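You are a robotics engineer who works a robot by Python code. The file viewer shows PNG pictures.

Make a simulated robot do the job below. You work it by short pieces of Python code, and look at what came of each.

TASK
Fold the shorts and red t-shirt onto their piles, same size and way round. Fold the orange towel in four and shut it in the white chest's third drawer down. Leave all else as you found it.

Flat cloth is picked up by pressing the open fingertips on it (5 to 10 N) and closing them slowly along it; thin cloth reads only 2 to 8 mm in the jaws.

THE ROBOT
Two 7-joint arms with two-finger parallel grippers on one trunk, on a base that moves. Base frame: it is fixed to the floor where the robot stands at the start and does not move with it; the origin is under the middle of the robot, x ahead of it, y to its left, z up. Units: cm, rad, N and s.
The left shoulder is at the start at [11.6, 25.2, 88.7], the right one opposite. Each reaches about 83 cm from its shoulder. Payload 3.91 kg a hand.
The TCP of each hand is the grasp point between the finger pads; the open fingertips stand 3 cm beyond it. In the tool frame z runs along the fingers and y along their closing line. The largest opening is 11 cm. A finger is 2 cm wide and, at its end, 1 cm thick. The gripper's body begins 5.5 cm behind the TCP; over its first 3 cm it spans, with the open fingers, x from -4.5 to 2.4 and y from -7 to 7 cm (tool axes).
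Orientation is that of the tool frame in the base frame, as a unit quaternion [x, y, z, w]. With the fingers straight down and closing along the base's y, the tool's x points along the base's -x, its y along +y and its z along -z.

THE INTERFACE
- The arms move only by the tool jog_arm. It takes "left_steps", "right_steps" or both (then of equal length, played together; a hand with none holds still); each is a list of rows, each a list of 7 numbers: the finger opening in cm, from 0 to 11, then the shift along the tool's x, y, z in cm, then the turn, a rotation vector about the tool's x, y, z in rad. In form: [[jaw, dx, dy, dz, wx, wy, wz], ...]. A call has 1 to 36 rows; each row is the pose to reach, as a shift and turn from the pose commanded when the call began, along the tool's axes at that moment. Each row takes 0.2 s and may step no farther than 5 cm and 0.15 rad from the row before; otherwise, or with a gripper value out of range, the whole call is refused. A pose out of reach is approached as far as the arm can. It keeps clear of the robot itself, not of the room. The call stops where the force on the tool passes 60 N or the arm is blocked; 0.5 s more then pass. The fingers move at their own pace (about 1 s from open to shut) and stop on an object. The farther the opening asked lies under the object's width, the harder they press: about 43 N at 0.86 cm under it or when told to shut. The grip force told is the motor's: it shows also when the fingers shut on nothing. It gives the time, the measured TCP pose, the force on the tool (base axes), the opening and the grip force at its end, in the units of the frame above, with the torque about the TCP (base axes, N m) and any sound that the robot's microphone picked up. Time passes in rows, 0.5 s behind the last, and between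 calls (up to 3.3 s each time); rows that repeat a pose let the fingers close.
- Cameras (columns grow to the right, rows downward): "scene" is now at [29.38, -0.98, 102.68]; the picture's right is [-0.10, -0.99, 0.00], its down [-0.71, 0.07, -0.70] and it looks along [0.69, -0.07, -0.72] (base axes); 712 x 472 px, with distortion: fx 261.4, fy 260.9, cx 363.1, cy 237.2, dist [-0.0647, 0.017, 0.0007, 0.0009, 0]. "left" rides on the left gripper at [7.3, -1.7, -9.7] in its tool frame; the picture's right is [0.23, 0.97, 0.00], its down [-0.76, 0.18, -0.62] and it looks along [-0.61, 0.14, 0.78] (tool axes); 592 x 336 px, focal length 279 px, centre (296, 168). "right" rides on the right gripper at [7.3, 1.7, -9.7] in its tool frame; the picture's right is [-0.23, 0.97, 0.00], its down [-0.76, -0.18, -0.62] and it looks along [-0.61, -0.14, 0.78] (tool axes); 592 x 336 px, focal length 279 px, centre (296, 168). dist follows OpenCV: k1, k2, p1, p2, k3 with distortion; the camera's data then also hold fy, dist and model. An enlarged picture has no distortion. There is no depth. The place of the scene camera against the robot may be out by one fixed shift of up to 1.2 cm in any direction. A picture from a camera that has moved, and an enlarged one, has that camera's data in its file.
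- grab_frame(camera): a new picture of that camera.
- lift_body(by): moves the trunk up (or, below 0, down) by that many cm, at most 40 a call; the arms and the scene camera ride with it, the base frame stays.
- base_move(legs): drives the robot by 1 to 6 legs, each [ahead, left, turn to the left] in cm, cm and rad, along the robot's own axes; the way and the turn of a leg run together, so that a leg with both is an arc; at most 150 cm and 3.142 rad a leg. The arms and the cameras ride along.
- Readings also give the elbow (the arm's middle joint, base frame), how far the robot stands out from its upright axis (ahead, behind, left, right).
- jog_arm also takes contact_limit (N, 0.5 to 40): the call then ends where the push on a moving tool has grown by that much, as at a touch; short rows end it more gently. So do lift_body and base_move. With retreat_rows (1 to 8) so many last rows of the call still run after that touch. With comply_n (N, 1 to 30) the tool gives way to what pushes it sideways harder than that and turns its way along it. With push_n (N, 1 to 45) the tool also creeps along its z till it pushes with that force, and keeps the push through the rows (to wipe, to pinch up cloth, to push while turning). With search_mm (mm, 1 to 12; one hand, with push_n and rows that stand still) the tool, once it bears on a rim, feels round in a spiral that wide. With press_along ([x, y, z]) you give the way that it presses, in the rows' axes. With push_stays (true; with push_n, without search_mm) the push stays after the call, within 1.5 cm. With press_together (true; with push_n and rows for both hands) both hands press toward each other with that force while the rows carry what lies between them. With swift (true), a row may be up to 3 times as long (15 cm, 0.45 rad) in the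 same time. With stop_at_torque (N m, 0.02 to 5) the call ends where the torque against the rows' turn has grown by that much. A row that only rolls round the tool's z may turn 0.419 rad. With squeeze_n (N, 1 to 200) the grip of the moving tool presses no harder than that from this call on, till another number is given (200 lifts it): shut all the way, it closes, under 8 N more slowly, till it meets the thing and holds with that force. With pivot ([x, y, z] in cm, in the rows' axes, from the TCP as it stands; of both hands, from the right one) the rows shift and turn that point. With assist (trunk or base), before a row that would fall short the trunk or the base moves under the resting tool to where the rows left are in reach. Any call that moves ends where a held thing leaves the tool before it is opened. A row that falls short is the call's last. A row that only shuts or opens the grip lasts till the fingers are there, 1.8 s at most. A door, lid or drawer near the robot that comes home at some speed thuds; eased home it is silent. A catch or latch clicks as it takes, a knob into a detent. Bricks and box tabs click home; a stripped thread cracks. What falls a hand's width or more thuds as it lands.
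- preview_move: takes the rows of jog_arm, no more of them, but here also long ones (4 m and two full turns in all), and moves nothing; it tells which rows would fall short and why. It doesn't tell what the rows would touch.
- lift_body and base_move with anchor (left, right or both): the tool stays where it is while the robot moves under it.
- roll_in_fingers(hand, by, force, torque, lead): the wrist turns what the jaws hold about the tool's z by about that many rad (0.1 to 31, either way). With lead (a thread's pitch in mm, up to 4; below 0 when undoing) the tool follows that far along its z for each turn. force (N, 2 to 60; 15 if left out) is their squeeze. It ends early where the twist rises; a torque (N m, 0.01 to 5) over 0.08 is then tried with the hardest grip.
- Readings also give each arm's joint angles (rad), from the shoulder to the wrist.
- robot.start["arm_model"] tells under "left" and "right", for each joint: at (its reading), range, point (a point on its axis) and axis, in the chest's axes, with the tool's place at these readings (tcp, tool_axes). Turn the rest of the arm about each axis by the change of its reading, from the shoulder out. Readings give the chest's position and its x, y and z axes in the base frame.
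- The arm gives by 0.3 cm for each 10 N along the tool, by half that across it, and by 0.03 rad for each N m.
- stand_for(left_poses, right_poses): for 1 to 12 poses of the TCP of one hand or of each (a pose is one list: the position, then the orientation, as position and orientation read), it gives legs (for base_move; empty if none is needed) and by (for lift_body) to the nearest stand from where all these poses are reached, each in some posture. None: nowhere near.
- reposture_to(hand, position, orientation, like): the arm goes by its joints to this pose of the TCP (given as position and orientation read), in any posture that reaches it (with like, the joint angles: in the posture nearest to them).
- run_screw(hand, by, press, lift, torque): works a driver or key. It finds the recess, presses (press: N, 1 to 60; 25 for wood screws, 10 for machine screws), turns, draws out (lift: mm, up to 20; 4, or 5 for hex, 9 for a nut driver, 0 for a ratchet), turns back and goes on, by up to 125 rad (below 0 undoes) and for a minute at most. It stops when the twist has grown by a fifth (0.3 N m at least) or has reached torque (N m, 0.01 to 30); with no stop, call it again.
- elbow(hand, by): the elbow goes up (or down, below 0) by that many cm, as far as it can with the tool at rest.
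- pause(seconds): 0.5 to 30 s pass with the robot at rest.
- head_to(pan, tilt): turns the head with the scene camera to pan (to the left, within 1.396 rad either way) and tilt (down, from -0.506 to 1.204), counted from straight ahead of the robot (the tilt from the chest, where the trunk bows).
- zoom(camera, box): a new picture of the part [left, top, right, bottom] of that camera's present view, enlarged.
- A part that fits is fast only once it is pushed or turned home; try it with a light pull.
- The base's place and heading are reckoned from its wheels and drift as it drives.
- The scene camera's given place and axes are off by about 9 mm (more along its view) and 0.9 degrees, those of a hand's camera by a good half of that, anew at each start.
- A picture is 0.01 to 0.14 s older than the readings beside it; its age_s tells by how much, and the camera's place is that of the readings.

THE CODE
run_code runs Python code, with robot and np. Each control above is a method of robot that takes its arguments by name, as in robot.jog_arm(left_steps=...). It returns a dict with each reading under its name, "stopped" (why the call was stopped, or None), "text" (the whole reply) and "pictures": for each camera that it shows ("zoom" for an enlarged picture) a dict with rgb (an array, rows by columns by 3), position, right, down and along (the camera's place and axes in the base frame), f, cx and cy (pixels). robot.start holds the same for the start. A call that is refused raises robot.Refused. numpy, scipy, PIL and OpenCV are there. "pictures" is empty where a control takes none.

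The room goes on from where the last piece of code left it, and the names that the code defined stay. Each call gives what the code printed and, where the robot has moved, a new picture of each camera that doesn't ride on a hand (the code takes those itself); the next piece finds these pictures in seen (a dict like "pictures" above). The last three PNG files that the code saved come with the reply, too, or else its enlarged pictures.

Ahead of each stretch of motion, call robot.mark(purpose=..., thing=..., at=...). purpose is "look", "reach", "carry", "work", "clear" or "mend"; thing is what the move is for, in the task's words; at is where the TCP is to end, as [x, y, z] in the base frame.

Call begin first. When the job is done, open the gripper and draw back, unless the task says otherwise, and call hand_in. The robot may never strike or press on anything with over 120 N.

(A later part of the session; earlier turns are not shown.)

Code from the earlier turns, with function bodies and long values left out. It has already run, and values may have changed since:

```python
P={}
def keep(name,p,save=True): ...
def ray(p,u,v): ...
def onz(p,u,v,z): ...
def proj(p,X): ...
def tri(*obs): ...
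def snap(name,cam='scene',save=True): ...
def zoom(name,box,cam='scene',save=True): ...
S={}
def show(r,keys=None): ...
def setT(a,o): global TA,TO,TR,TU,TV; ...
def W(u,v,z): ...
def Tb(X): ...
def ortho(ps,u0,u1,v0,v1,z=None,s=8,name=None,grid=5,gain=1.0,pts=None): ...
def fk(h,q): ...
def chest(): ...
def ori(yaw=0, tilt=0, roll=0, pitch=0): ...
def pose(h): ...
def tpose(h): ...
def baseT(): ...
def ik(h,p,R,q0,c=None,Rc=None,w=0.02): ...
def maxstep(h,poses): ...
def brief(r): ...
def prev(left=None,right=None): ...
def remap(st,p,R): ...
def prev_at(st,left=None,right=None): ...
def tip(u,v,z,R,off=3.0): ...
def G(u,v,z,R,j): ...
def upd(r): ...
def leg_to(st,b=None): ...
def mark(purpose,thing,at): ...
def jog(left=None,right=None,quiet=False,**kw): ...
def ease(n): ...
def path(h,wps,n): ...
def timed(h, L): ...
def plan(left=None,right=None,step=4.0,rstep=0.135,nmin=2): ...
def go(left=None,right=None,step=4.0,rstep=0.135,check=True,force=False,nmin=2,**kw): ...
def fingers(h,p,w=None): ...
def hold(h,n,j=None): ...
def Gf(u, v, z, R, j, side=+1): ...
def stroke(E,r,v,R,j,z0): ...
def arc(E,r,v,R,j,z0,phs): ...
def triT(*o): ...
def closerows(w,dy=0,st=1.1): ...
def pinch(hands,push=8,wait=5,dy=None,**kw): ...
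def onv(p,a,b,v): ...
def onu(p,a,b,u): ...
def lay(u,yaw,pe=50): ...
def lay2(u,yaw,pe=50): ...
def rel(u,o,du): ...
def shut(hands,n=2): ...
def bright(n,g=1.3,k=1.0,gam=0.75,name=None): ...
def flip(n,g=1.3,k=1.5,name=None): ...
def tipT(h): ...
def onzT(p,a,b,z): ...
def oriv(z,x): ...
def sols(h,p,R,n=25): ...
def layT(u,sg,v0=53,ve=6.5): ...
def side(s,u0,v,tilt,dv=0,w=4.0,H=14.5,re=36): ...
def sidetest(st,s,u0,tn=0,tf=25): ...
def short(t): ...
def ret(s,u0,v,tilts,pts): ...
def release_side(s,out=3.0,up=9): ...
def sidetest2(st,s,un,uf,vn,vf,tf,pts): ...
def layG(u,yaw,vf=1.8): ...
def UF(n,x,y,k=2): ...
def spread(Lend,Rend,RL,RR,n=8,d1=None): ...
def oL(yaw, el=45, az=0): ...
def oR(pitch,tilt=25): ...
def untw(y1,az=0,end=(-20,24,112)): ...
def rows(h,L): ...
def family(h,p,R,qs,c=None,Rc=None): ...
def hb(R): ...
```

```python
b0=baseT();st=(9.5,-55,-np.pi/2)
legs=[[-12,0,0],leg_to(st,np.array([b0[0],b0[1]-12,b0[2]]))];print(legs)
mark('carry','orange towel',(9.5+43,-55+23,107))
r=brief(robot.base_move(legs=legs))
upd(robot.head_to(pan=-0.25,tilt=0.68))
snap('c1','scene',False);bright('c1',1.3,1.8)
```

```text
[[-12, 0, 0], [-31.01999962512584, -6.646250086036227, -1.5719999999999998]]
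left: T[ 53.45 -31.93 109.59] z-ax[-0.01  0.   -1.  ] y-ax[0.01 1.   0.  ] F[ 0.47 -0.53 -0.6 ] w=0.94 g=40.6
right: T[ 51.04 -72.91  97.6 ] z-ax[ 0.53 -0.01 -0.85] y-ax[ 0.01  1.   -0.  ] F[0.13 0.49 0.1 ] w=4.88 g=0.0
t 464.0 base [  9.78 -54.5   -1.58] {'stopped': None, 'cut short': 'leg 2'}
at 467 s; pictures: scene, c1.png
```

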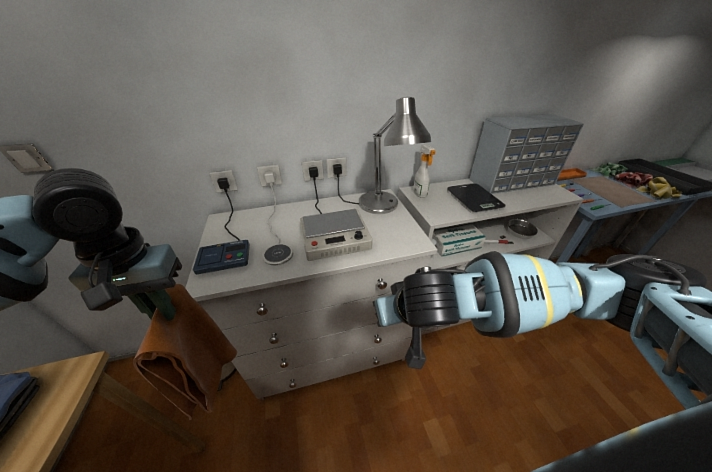

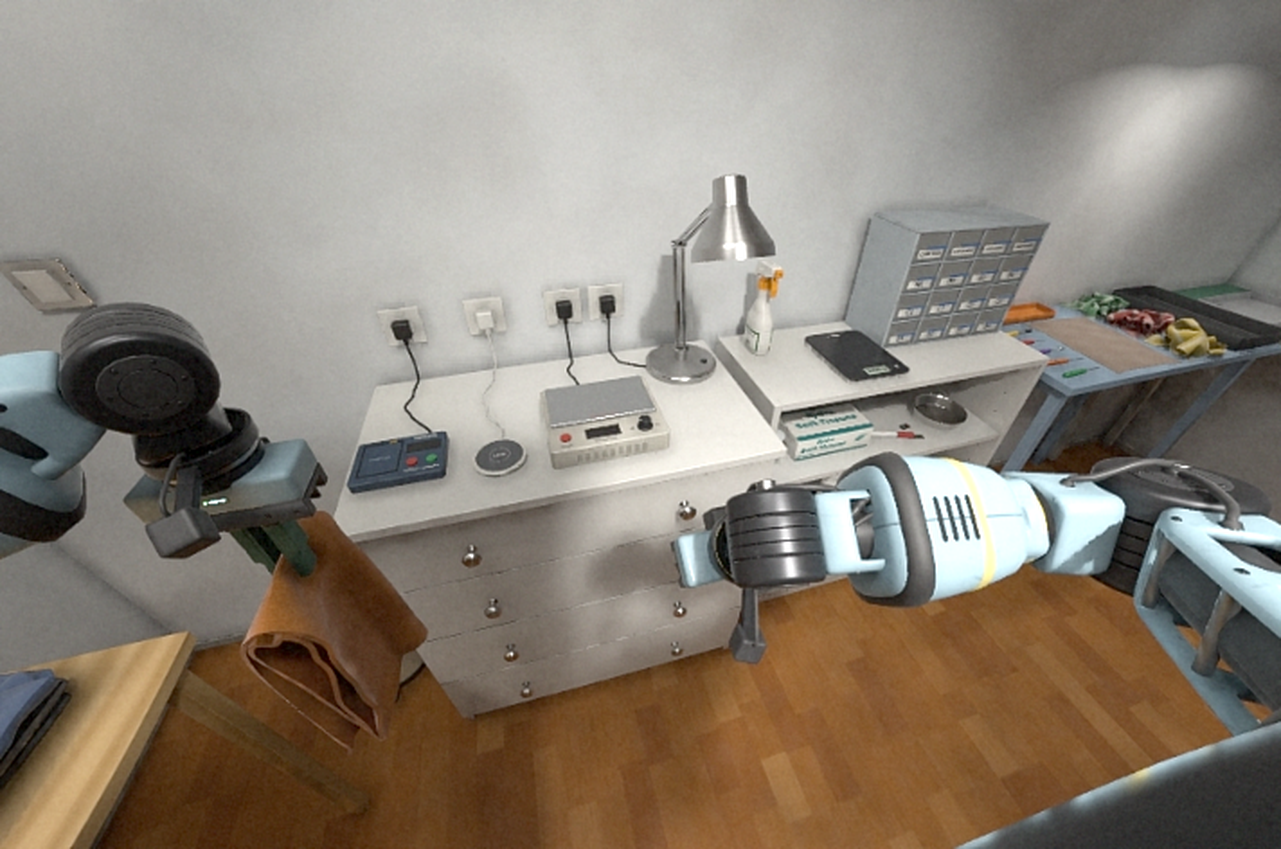

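```python
print(r['text'])
print(Tb(S['left_elbow']),Tb(S['right_elbow']),S['stands out'])
zoom('cz',[180,230,450,410]);bright('cz',1.7,1.7)
```

```text
time_s: 464.0
left_position: [10.33, 9.34, 109.59]
left_orientation: [-0.028, 1.0, 0.002, -0.005]
left_wrist_force: [0.5, -0.5, -0.6]
left_ft_torque: [0.08, 0.06, 0.28]
left_gripper_width: 0.94
left_gripper_force: 40.6
left_joint angles: [1.576, 0.819, -1.309, 1.861, 1.536, -1.761, 1.033]
left_elbow: [-8.9, 32.7, 123.12]
right_position: [10.46, -31.71, 97.6]
right_orientation: [-0.025, 0.96, 0.006, 0.277]
right_wrist_force: [0.1, 0.5, 0.1]
right_ft_torque: [-0.04, 0.0, -0.04]
right_gripper_width: 4.88
right_gripper_force: 0.0
right_joint angles: [1.262, 0.82, -1.485, 2.224, 0.625, -1.471, 1.422]
right_elbow: [-6.22, -62.31, 115.09]
trunk travel left (down, up): [-51.0, 0.4]
robot x, y, heading: [-31.86, -15.89, 0.052]
stands out: [49.0, 28.0, 55.0, 54.0]
chest position: [-33.2, -16.1, 125.95]
chest axes: [[0.9891, 0.0503, -0.1387], [-0.0508, 0.9987, 0.0002], [0.1385, 0.0068, 0.9903]]
head pan, tilt: [0.499, 0.801]
cut short: leg 2
[ 35.71  -7.43 123.12] [  32.52 -102.3   115.1 ] [49.0, 28.0, 55.0, 54.0]
at 468 s; pictures: cz.png
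```

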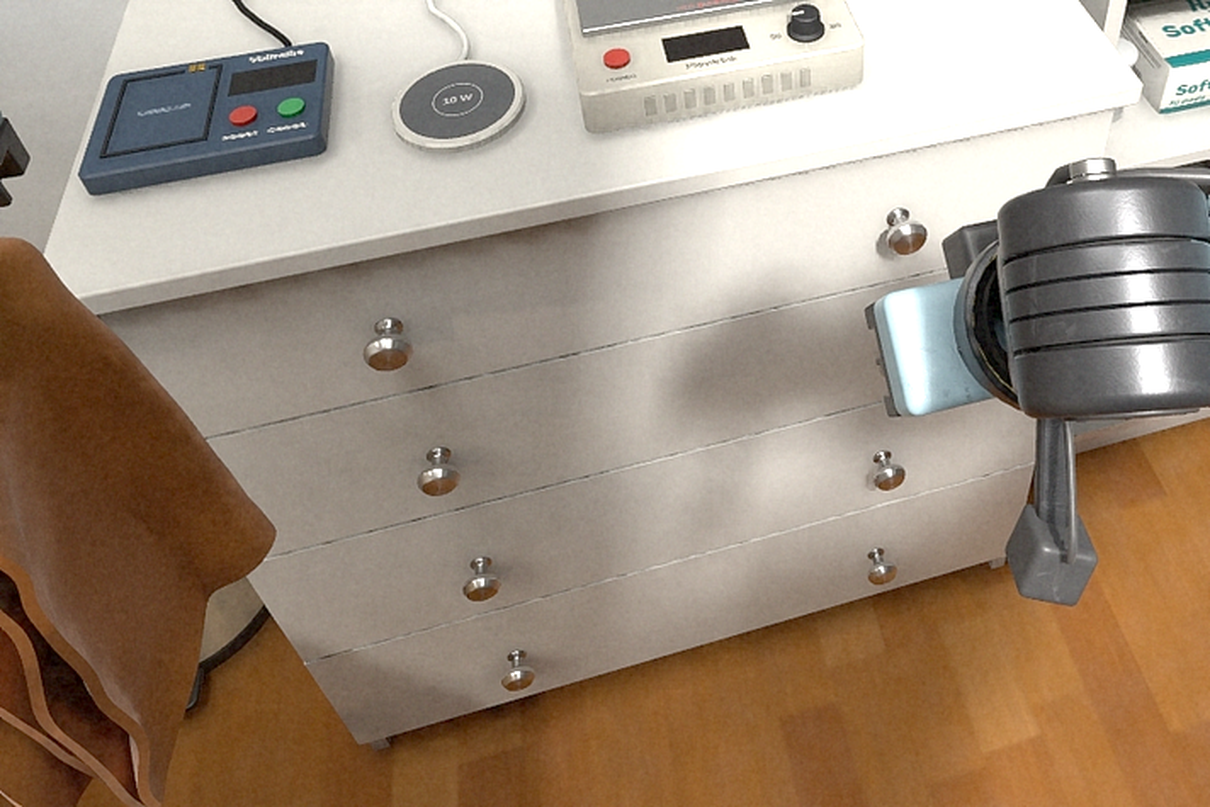

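```python
mark('look','white chest',tipT('right'))
upd(robot.head_to(pan=-1.39,tilt=0.6))
snap('c2','scene',False);bright('c2',1.5,1.8)
```

```text
at 469 s; pictures: scene, c2.png
```

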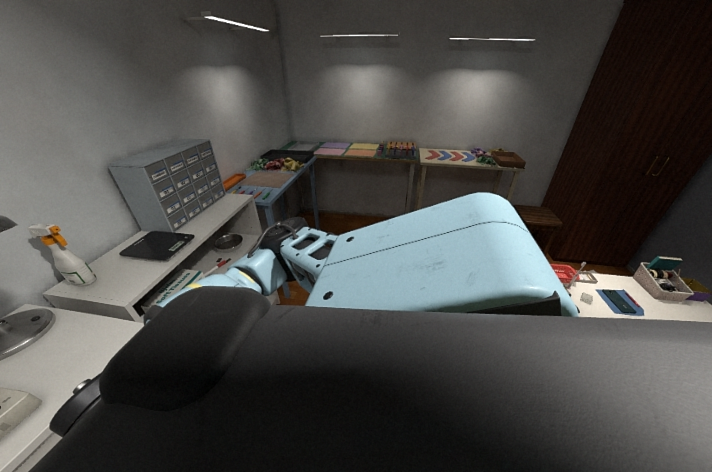

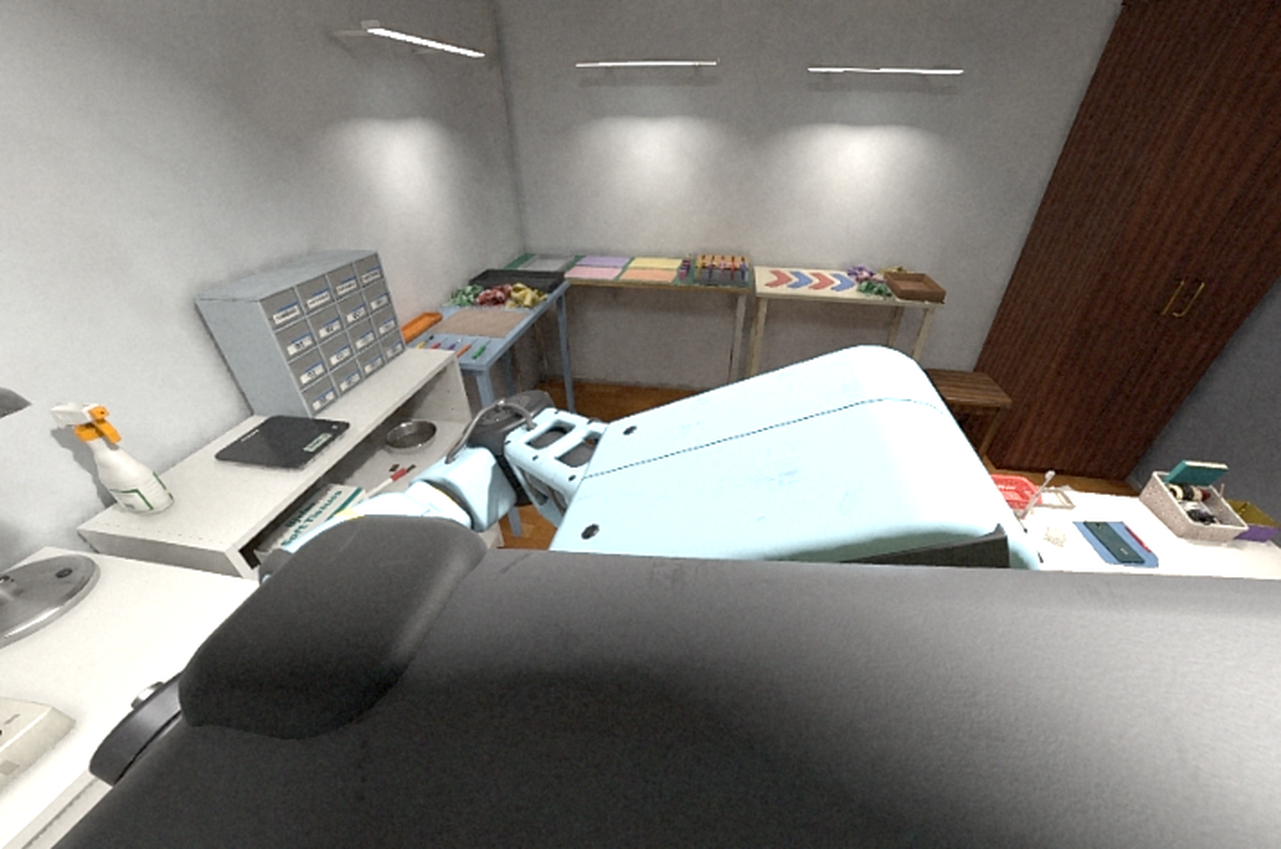

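```python
print(triT((P['s1'],1125/1.6,556/1.6),(P['c2'],1005/1.8,492/1.8)))
print(triT((P['s1'],1139/1.6,548/1.6),(P['c2'],1015/1.8,485/1.8)))
print('stool',triT((P['s1'],1038/1.6,492/1.6),(P['c2'],1010/1.8,399/1.8)))
k=1.7
for nm,(x,y),(a,b) in[('L3',(481,586),(535,712)),('R3',(888,475),(845,657)),('L2',(438,481),(535,712)),('L1',(387,352),(513,678)),('R1',(906,237),(1083,548)),('R2',(888,475),(930,616)),('R4',(881,572),(790,682))]:
    print(nm,triT((P['cz'],x/k,y/k),(P['s0'],a/1.6,b/1.6)))
for nm,(x,y) in dict(L1=(387,352),L2=(438,481),L3=(481,586),L4=(517,676),R1=(906,237),R3=(888,475),R4=(881,572)).items():
    print(nm,[np.round(onu(P['cz'],x/k,y/k,uu),1) for uu in (76,78,80)])
print('feet',onzT(P['cz'],383/k,750/k,0),onzT(P['cz'],998/k,567/k,0))
```

```text
(array([ -77.85, -189.54,   46.62]), [0.02, 0.02])
(array([ -79.07, -188.32,   50.31]), [0.37, 0.37])
stool (array([-109.36, -255.56,   43.83]), [1.27, 1.27])
L3 (array([ 78.38, -38.22,  34.19]), [0.12, 0.12])
R3 (array([ 76.43, -78.72,  39.91]), [0.41, 0.41])
L2 (array([ 76.04, -39.53,  57.39]), [0.54, 0.54])
L1 (array([ 76.09, -39.73,  74.99]), [0.58, 0.58])
R1 (array([ 76.57, -78.78,  75.28]), [0.22, 0.22])
R2 (array([ 73.59, -78.5 ,  53.65]), [4.86, 4.86])
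R4 (array([ 76.32, -78.75,  19.97]), [0.57, 0.57])
L1 [array([ 76. , -39.2,  75. ]), array([ 78. , -38.5,  72.5]), array([ 80. , -37.8,  69.9])]
L2 [array([ 76. , -39. ,  57.3]), array([ 78. , -38.3,  54.1]), array([ 80. , -37.6,  50.9])]
L3 [array([ 76. , -38.9,  38.7]), array([ 78. , -38.2,  34.9]), array([ 80. , -37.5,  31. ])]
L4 [array([ 76. , -38.7,  18.6]), array([ 78. , -38.1,  14.1]), array([ 80. , -37.4,   9.5])]
R1 [array([ 76. , -78.5,  75.7]), array([ 78. , -79.3,  73.2]), array([ 80. , -80.1,  70.7])]
R3 [array([ 76. , -78.4,  40.1]), array([ 78. , -79.1,  36.3]), array([ 80. , -79.9,  32.5])]
R4 [array([ 76. , -78.3,  19.8]), array([ 78. , -79.1,  15.3]), array([ 80. , -79.8,  10.7])]
feet [ 80.1  -20.81   0.  ] [ 81.45 -96.38   0.  ]
at 469 s; pictures: none, as the robot has not moved
```

```python
mark('reach',"white chest's third drawer",(53,-82,55))
upd(robot.head_to(pan=0,tilt=0.3))
r=brief(robot.base_move(legs=[leg_to((11.5,-63.5,-np.pi/2))]))
r=brief(robot.lift_body(by=-40))
print(Tb(S['left_elbow']),Tb(S['right_elbow']),S['stands out'],Tb(S['chest position']),S['trunk travel left (down, up)'])
print(S['left_joint angles'],S['right_joint angles'])
snap('c3','scene',False);bright('c3',1.5,1.8)
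```

```text
left: T[ 54.98 -40.75 109.58] z-ax[-0.01  0.   -1.  ] y-ax[-0.  1.  0.] F[ 0.76 -0.65 -0.5 ] w=0.94 g=39.9
right: T[ 53.03 -81.74  97.53] z-ax[ 0.53 -0.   -0.85] y-ax[-0.  1. -0.] F[0.22 0.39 0.2 ] w=4.88 g=0.0
t 472.7 base [ 11.65 -63.61  -1.58] {'stopped': None}
left: T[ 54.91 -40.51  69.69] z-ax[-0.02  0.   -1.  ] y-ax[-0.  1.  0.] F[ 0.48 -0.33 -0.5 ] w=0.94 g=40.5
right: T[ 52.94 -81.59  53.2 ] z-ax[ 0.43 -0.   -0.9 ] y-ax[-0.  1. -0.] F[0.02 0.4  0.3 ] w=4.88 g=0.1
t 478.5 base [ 11.64 -63.6   -1.58] {'stopped': None}
[ 45.72 -14.16  75.72] [  35.91 -109.32   60.31] [48.0, 32.0, 57.0, 53.0] [ 22.98 -63.73  85.52] [-11.0, 40.4]
[1.883, 0.887, -0.871, 2.32, 1.595, -2.012, 1.34] [1.154, 0.73, -0.946, 2.512, 0.354, -1.836, 1.183]
at 479 s; pictures: scene, c3.png
```

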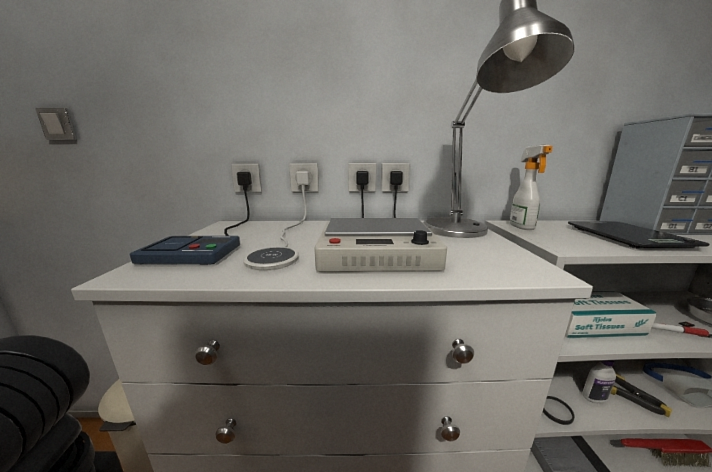

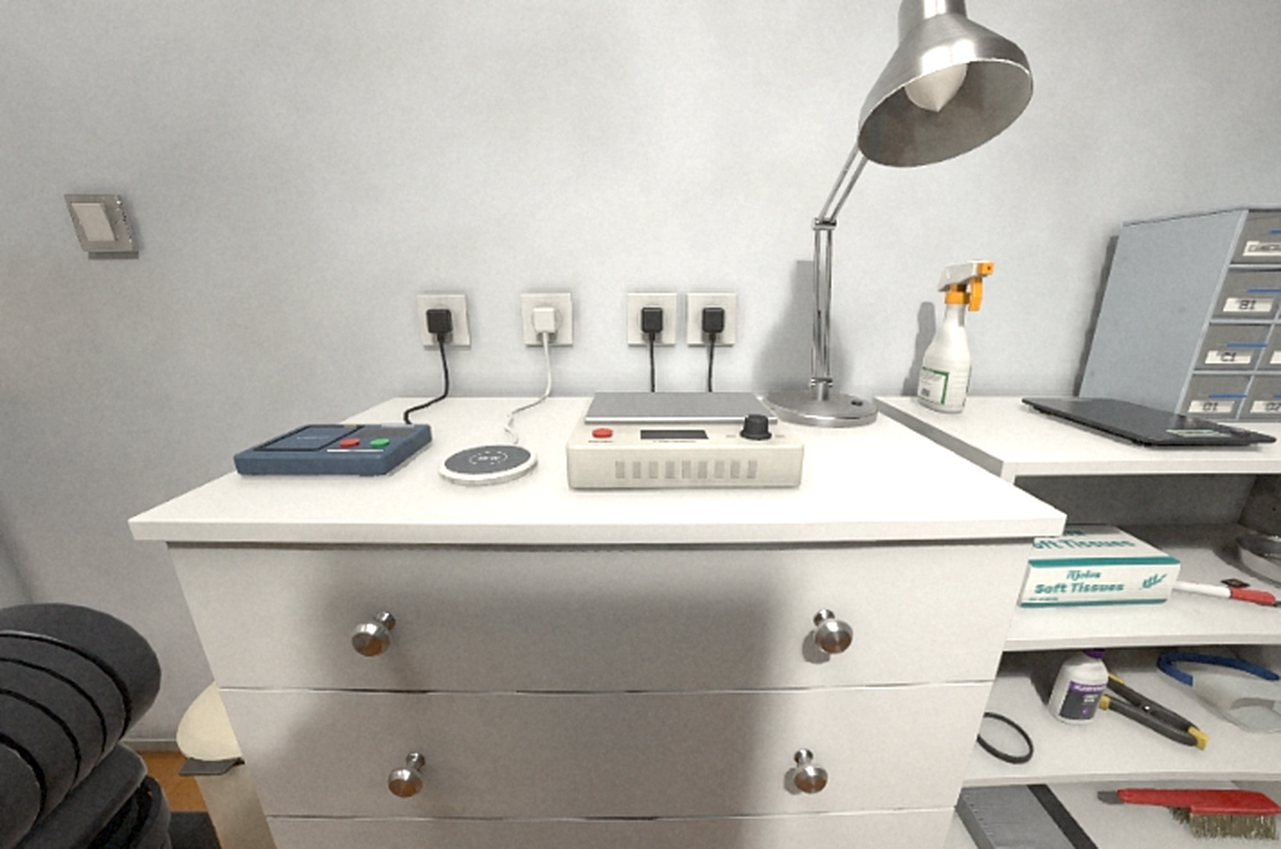

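```python
print(S['head pan, tilt'],P['c3']['along']@TR,Tb(P['c3']['position']))
upd(robot.head_to(pan=0,tilt=0.35))
snap('c4','scene',False);bright('c4',1.6,1.8)
print(S['head pan, tilt'],P['c4']['along']@TR,Tb(P['c4']['position']))
snap('r','right',False);flip('r',1.3,k=2)
```

```text
[0.0, 0.298] [ 0.96  0.   -0.29] [ 44.61 -63.73 103.26]
[0.0, 0.349] [ 0.94  0.   -0.34] [ 44.55 -63.73 102.66]
at 482 s; pictures: scene, c4.png, r.png
```

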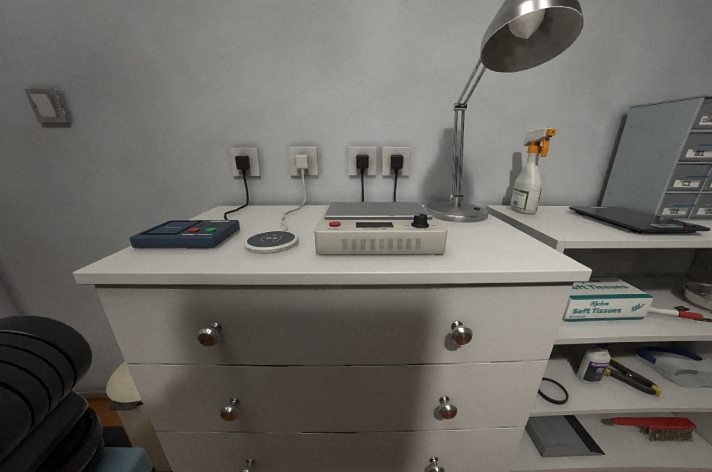

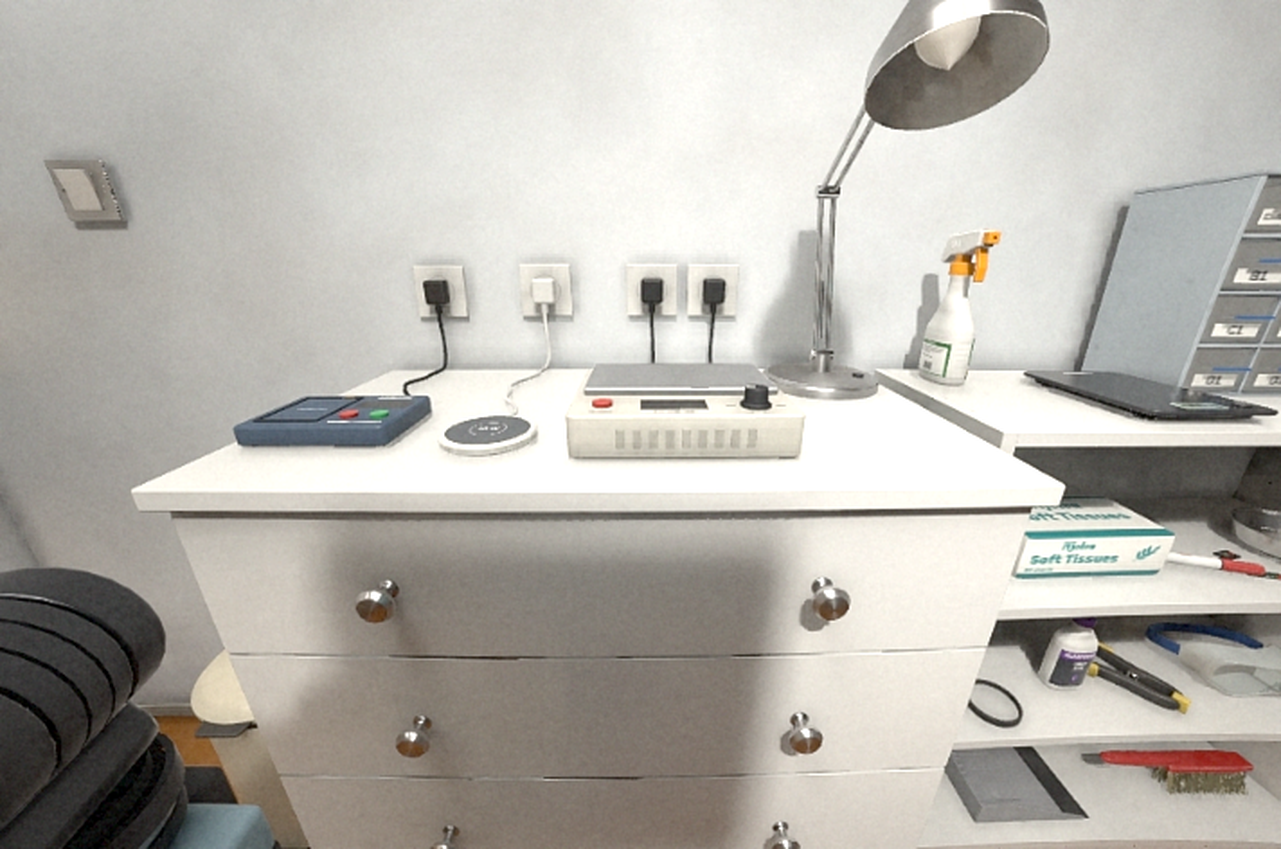

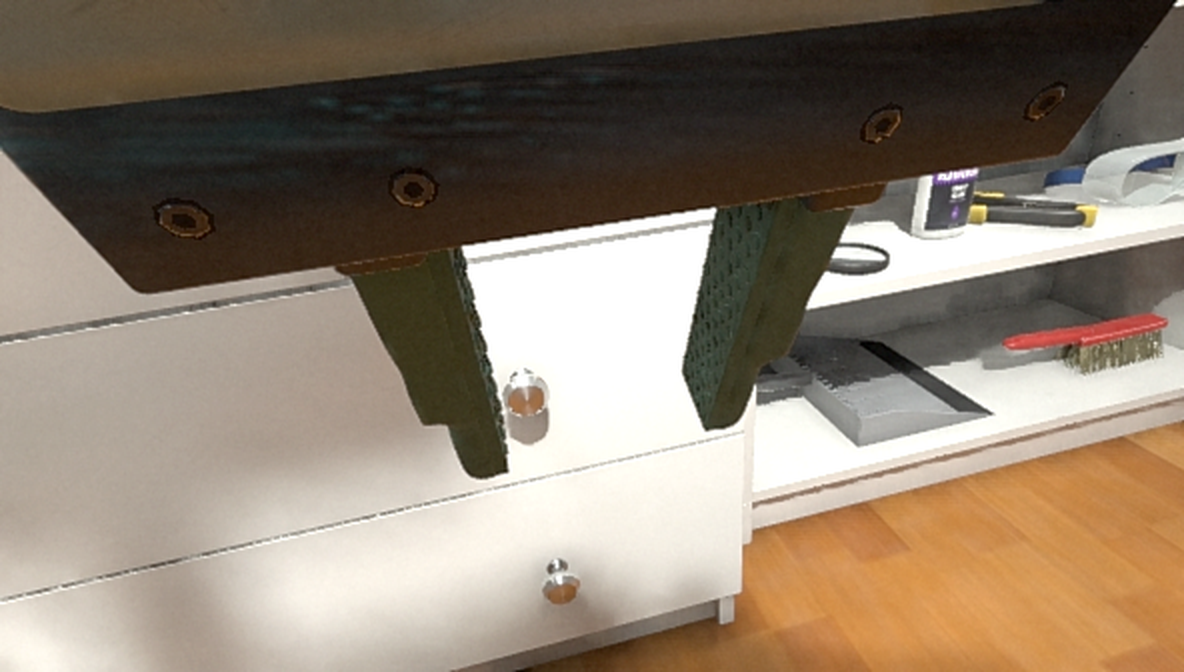

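```python
upd(robot.head_to(pan=0,tilt=1.15))
snap('c5','scene',False);bright('c5',1.6,1.8)
print(S['head pan, tilt'],P['c5']['along']@TR,Tb(P['c5']['position']))
print('R3',triT(UF('r',527,398),(P['cz'],888/1.7,475/1.7)),'R4',triT(UF('r',561,588),(P['cz'],881/1.7,572/1.7)))
print('R2',triT((P['c4'],805/1.8,740/1.8),(P['s0'],930/1.6,616/1.6)),'R1',triT((P['c4'],831/1.8,603/1.8),(P['cz'],906/1.7,237/1.7)))
```

```text
[0.0, 1.152] [ 0.41  0.   -0.91] [ 39.86 -63.73  94.78]
R3 (array([ 78.13, -79.7 ,  36.4 ]), [0.59, 0.59]) R4 (array([ 78.34, -79.72,  15.25]), [0.69, 0.69])
R2 (array([ 76.69, -78.96,  57.99]), [0.32, 0.32]) R1 (array([ 76.39, -78.73,  75.15]), [0.05, 0.05])
at 483 s; pictures: scene, c5.png
```

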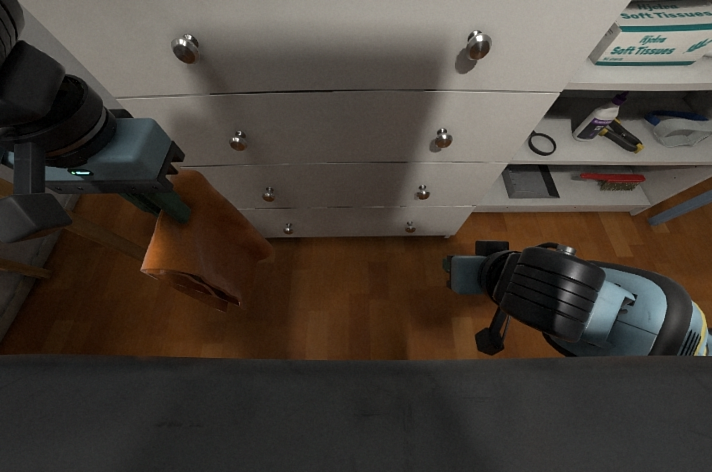

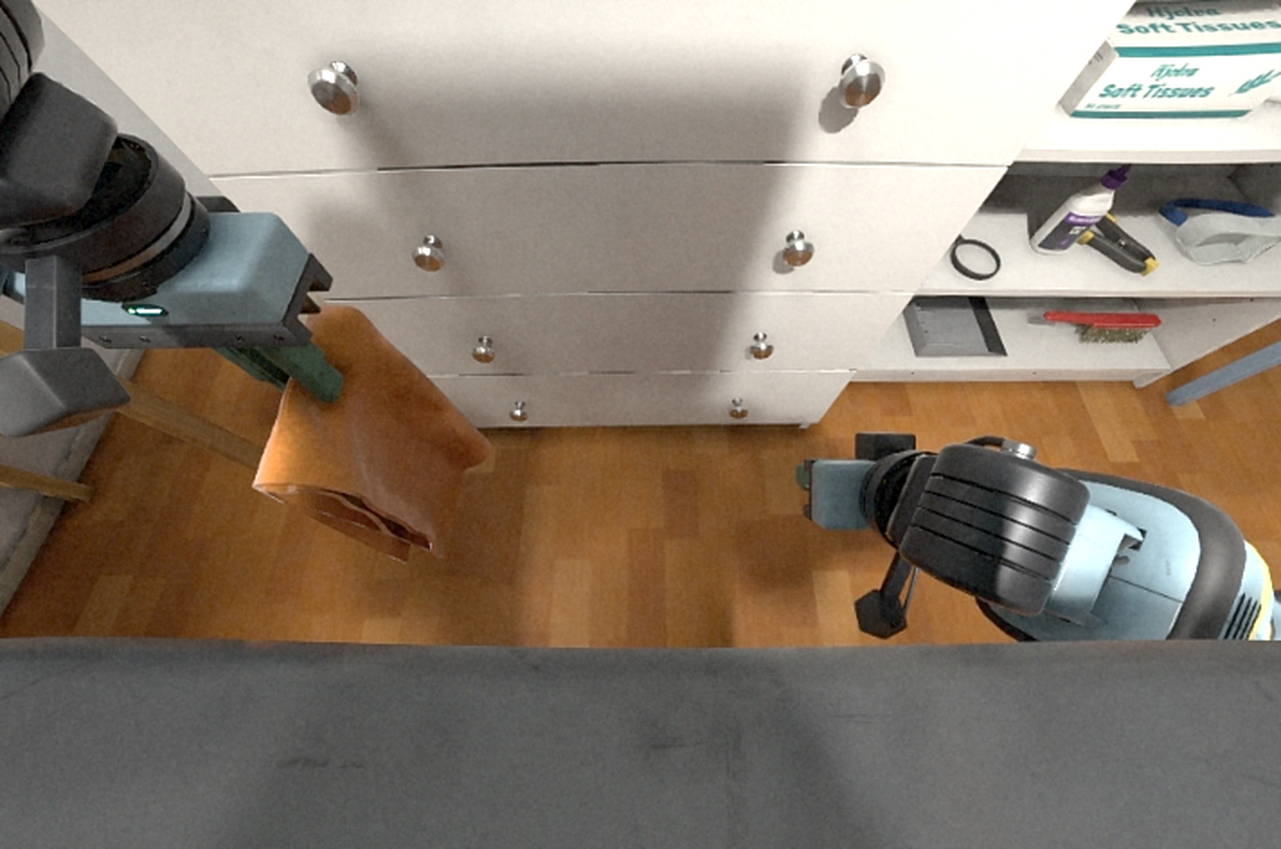

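```python
Rk=ori(yaw=-90,tilt=65);RT=ori(yaw=-90)
print(Rk[:,2],tpose('left')[1].round(2),RT.round(2))
Kn=np.array([77.5,-79.5,37.0])
pre=Kn-6.5*Rk[:,2]
mark('reach',"white chest's third drawer",pre)
r=go(left=[G(60,-43,71,RT,0),G(63,-45,74,RT,0)],right=[G(63,-80.5,44.5,ori(yaw=-90,tilt=47),5.5),G(*pre,Rk,6)],step=3,rstep=0.1)
if r:
    snap('r2','right',False);flip('r2',1.3,k=2)
    print(Tb(S['left_elbow']),Tb(S['right_elbow']),S['left_joint angles'],S['right_joint angles'])
```

```text
[ 0.91  0.   -0.42] [[-1.   -0.   -0.01]
 [-0.    1.    0.  ]
 [ 0.01  0.   -1.  ]] [[-1. -0.  0.]
 [-0.  1.  0.]
 [ 0.  0. -1.]]
left: T[ 63.05 -45.02  76.96] z-ax[-0. -0. -1.] y-ax[-0.01  1.   -0.  ] F[ 0.57 -0.44 -0.7 ] w=0.94 g=40.3
right: T[ 69.   -79.47  41.04] z-ax[ 0.91  0.   -0.42] y-ax[-0.  1. -0.] F[-0.36  0.62  0.3 ] w=5.97 g=0.1
t 485.5 base [ 11.64 -63.6   -1.58] {'stopped': None, "left joints allow a turn about the tool's z of": [4.189, -1.745], "right joints allow a turn about the tool's z of": [2.618, -5.411]}
[ 50.68 -18.06  87.29] [  34.92 -104.25   56.4 ] [2.436, 0.747, -1.316, 1.95, 1.759, -1.836, 1.244] [1.091, 0.559, -1.11, 1.758, -0.628, -1.011, 1.485]
at 486 s; pictures: scene, r2.png
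```

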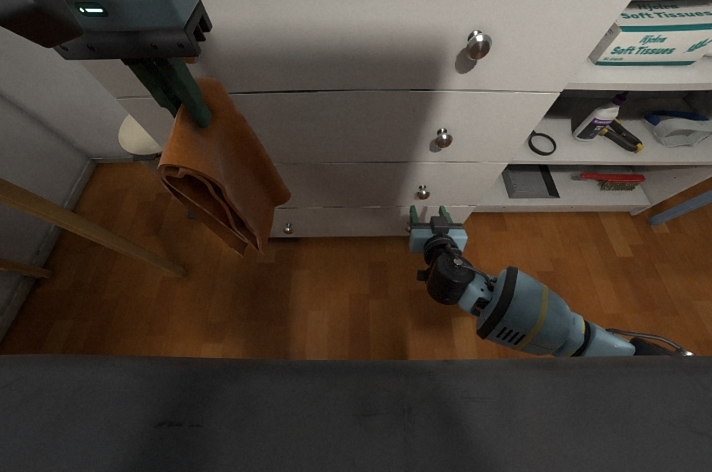

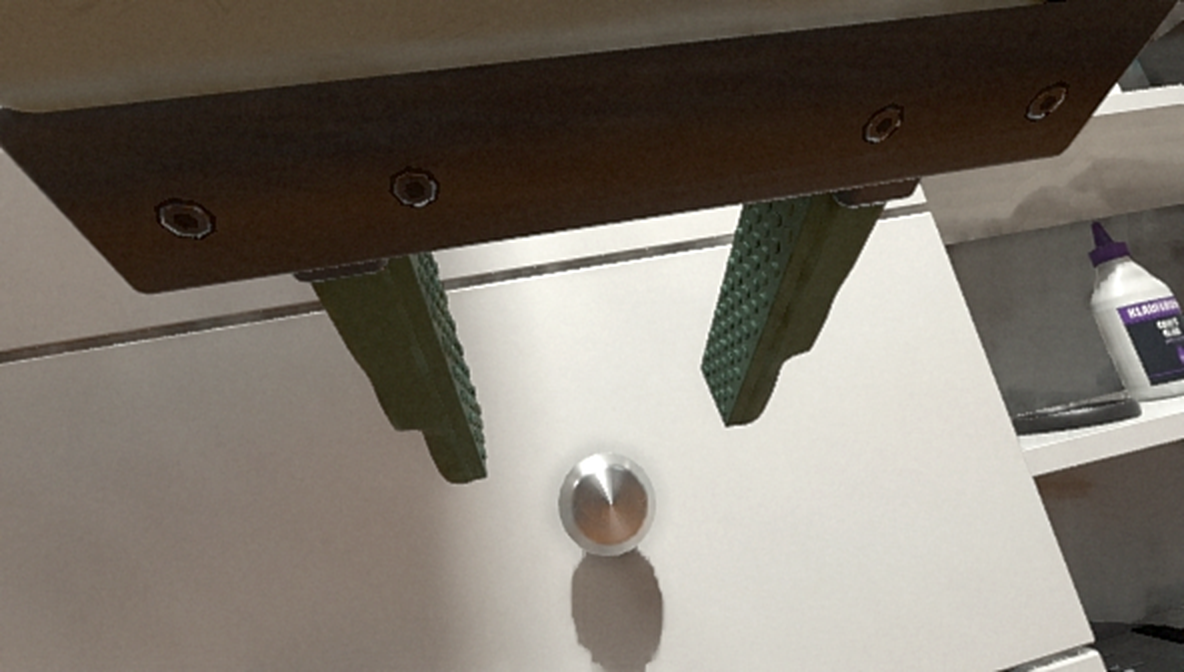

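```python
X,e=triT(UF('r',527,397),UF('r2',607,504));print('head centre',X,e)
Xf,e=triT(UF('r',527,401),UF('r2',610,503));print('face centre',Xf,e)
a=onu(*UF('r2',558,504),X[0]);b=onu(*UF('r2',656,504),X[0]);print('diam',np.linalg.norm(a-b))
print('drawer lower right corner',triT(UF('r',743,433),UF('r2',1092,642)))
zoom('kz',[390,170,470,225]);bright('kz',1.7,1.2)
for uu in (80.5,81.5):print(uu,[np.round(onu(*UF('r2',x,y),uu),1) for x,y in[(930,212),(560,277),(1092,642)]])
```

```text
head centre [ 77.36 -80.11  37.22] [0.14, 0.14]
face centre [ 76.7  -80.1   37.28] [0.1, 0.1]
diam 3.4528541594856077
drawer lower right corner (array([ 80.09, -98.6 ,  27.58]), [0.13, 0.13])
80.5 [array([ 80.5, -98.9,  47.1]), array([ 80.5, -80.3,  46.9]), array([ 80.5, -98.8,  27.5])]
81.5 [array([ 81.5, -99.8,  47.5]), array([ 81.5, -80.4,  47.3]), array([ 81.5, -99.7,  27. ])]
at 486 s; pictures: kz.png
```

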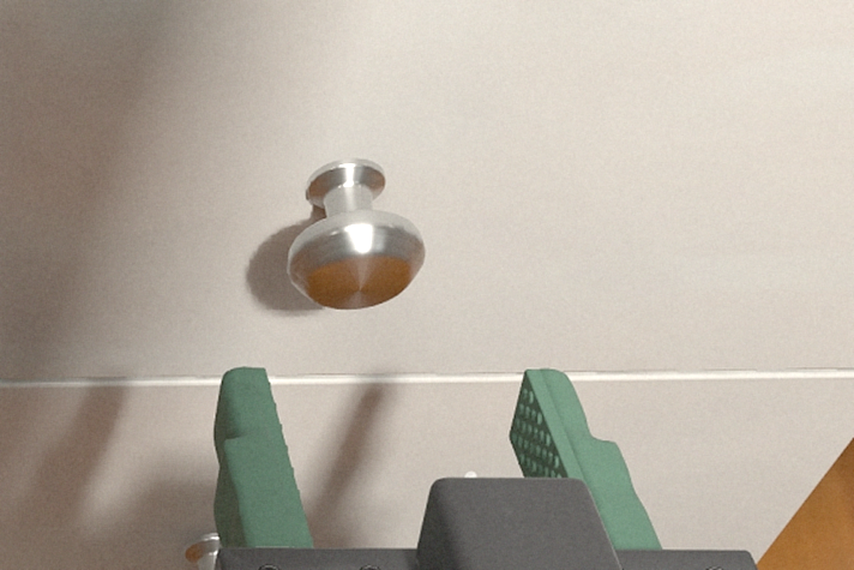

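```python
Kn=np.array([77.3,-80.1,37.2]);gk=Kn+1.7*Rk[:,2]
print(short(prev(right=[G(*gk,Rk,5.5)]+[G(*(gk-[s,0,0]),Rk,5.5) for s in (10,18,22,25,28,31)])['text']))
mark('reach',"white chest's third drawer",gk)
r=go(right=[G(*(Kn-2.5*Rk[:,2]),Rk,5.6),G(*gk,Rk,5.2)],step=1.5)
r=shut(['right'])
snap('r','right',False);flip('r',1.3,k=1.5)
```

```text
right hand would fall short: row 6, 7 (row 6: the arm would meet the robot's body; short by 0.9 cm and 0.0 rad)
left: T[ 63.04 -45.    76.96] z-ax[-0. -0. -1.] y-ax[-0.01  1.   -0.  ] F[ 0.67 -0.44 -0.7 ] w=0.94 g=40.3
right: T[ 76.09 -80.12  37.77] z-ax[ 0.91 -0.   -0.42] y-ax[0. 1. 0.] F[-0.08  0.41  0.3 ] w=5.19 g=0.0
t 488.0 base [ 11.64 -63.6   -1.58] {'stopped': None, "right joints allow a turn about the tool's z of": [2.967, -5.585]}
left: T[ 63.05 -44.97  76.95] z-ax[-0. -0. -1.] y-ax[-0.01  1.   -0.  ] F[ 0.57 -0.44 -0.6 ] w=0.94 g=40.5
right: T[ 76.09 -79.85  37.78] z-ax[ 0.91  0.   -0.42] y-ax[0. 1. 0.] F[1.2  6.44 0.4 ] w=3.43 g=43.1
t 489.1 base [ 11.65 -63.6   -1.57] {'stopped': None, "right joints allow a turn about the tool's z of": [2.967, -5.585]}
at 489 s; pictures: scene, r.png
```

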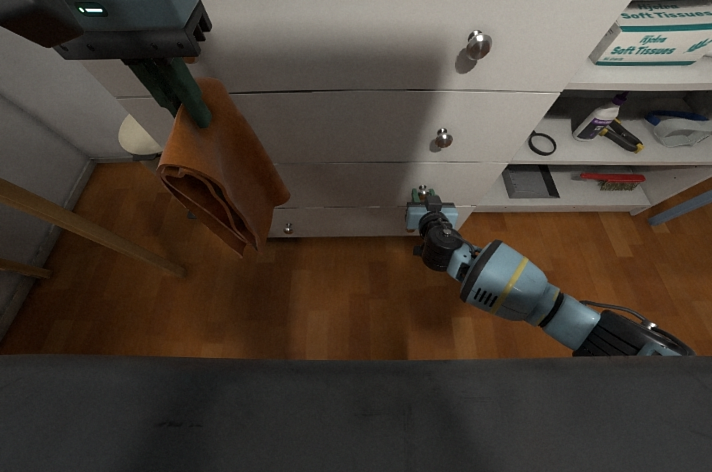

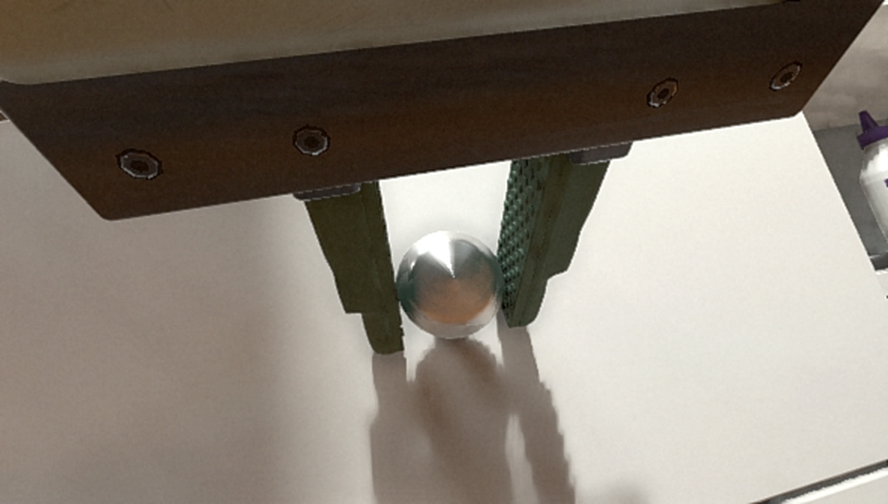

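```python
t0=tipT('right');Rk=tpose('right')[1];u_closed=t0[0]
L=[G(*(t0+np.array([-s,0,0])),Rk,0) for s in np.r_[0.4,1.0,1.8,np.arange(2.8,16.1,1.2),16.6,17]]
mark('work',"white chest's third drawer",t0-[17,0,0])
r=jog(right=L,comply_n=5)
print(r['text'][-400:])
snap('s','scene',False);bright('s',1.7,1.8)
```

```text
left: T[ 63.06 -45.01  76.94] z-ax[-0. -0. -1.] y-ax[-0.01  1.   -0.  ] F[ 0.58 -0.34 -0.6 ] w=0.94 g=40.6
right: T[ 59.37 -80.02  37.82] z-ax[ 0.91  0.   -0.42] y-ax[-0.  1.  0.] F[ 4.77 -2.3   0.3 ] w=3.43 g=42.7
t 493.0 base [ 11.64 -63.6   -1.58] {'stopped': None, "right joints allow a turn about the tool's z of": [2.269, -5.411]}
1.031, 1.576]
right_elbow: [-11.1, -65.69, 55.19]
right joints allow a turn about the tool's z of: [2.269, -5.411]
trunk travel left (down, up): [-11.0, 40.4]
robot x, y, heading: [-29.44, -24.86, 0.057]
stands out: [56.0, 32.0, 53.0, 49.0]
chest position: [-18.09, -24.29, 85.5]
chest axes: [[0.7137, 0.0443, -0.699], [-0.0619, 0.9981, 0.0001], [0.6977, 0.0432, 0.7151]]
head pan, tilt: [0.0, 1.152]
at 493 s; pictures: scene, s.png
```

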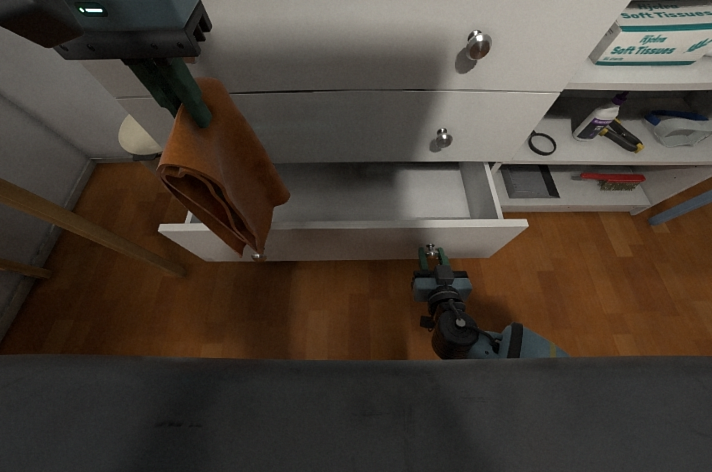

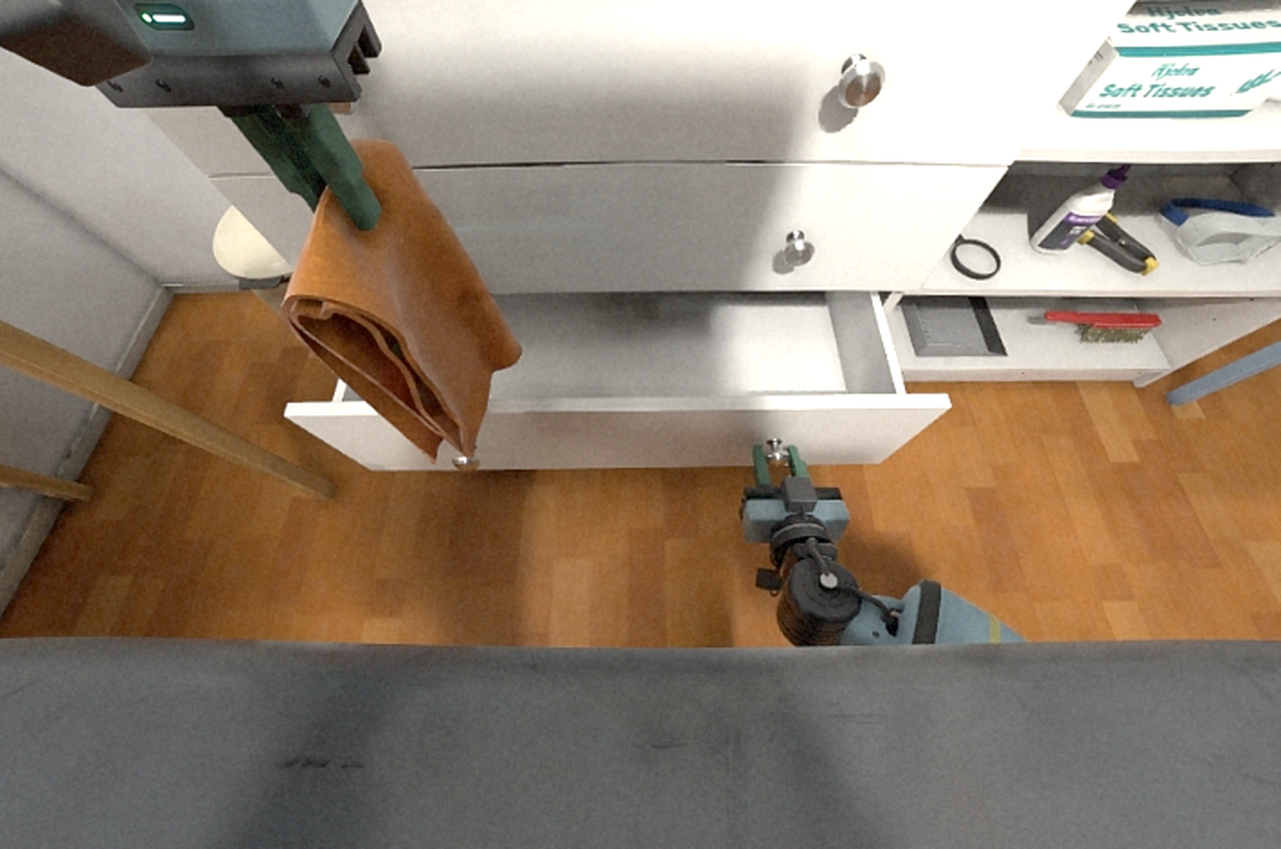

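```python
t1=tipT('right')
L=[G(*(t1+np.array([-s,-0.02*s,0])),Rk,0) for s in np.linspace(0.5,9.3,18)]
print(short(prev(right=L)['text']))
mark('work',"white chest's third drawer",t1-[9.3,0,0])
r=jog(right=L,contact_limit=10)
print('opened',u_closed-tipT('right')[0])
snap('s','scene',False);bright('s',1.7,1.8)
snap('l','left',False);flip('l',1.3,k=2)
```

```text
every row is in reach
left: T[ 63.05 -45.01  76.95] z-ax[-0. -0. -1.] y-ax[-0.01  1.   -0.  ] F[ 0.68 -0.34 -0.6 ] w=0.94 g=40.5
right: T[ 50.01 -80.13  37.85] z-ax[ 0.91  0.01 -0.42] y-ax[-0.01  1.    0.  ] F[ 4.46 -2.38  0.3 ] w=3.43 g=43.1
t 497.1 base [ 11.64 -63.6   -1.58] {'stopped': None, "right joints allow a turn about the tool's z of": [1.745, -5.411]}
opened 26.074262384936233
at 497 s; pictures: scene, s.png, l.png
```

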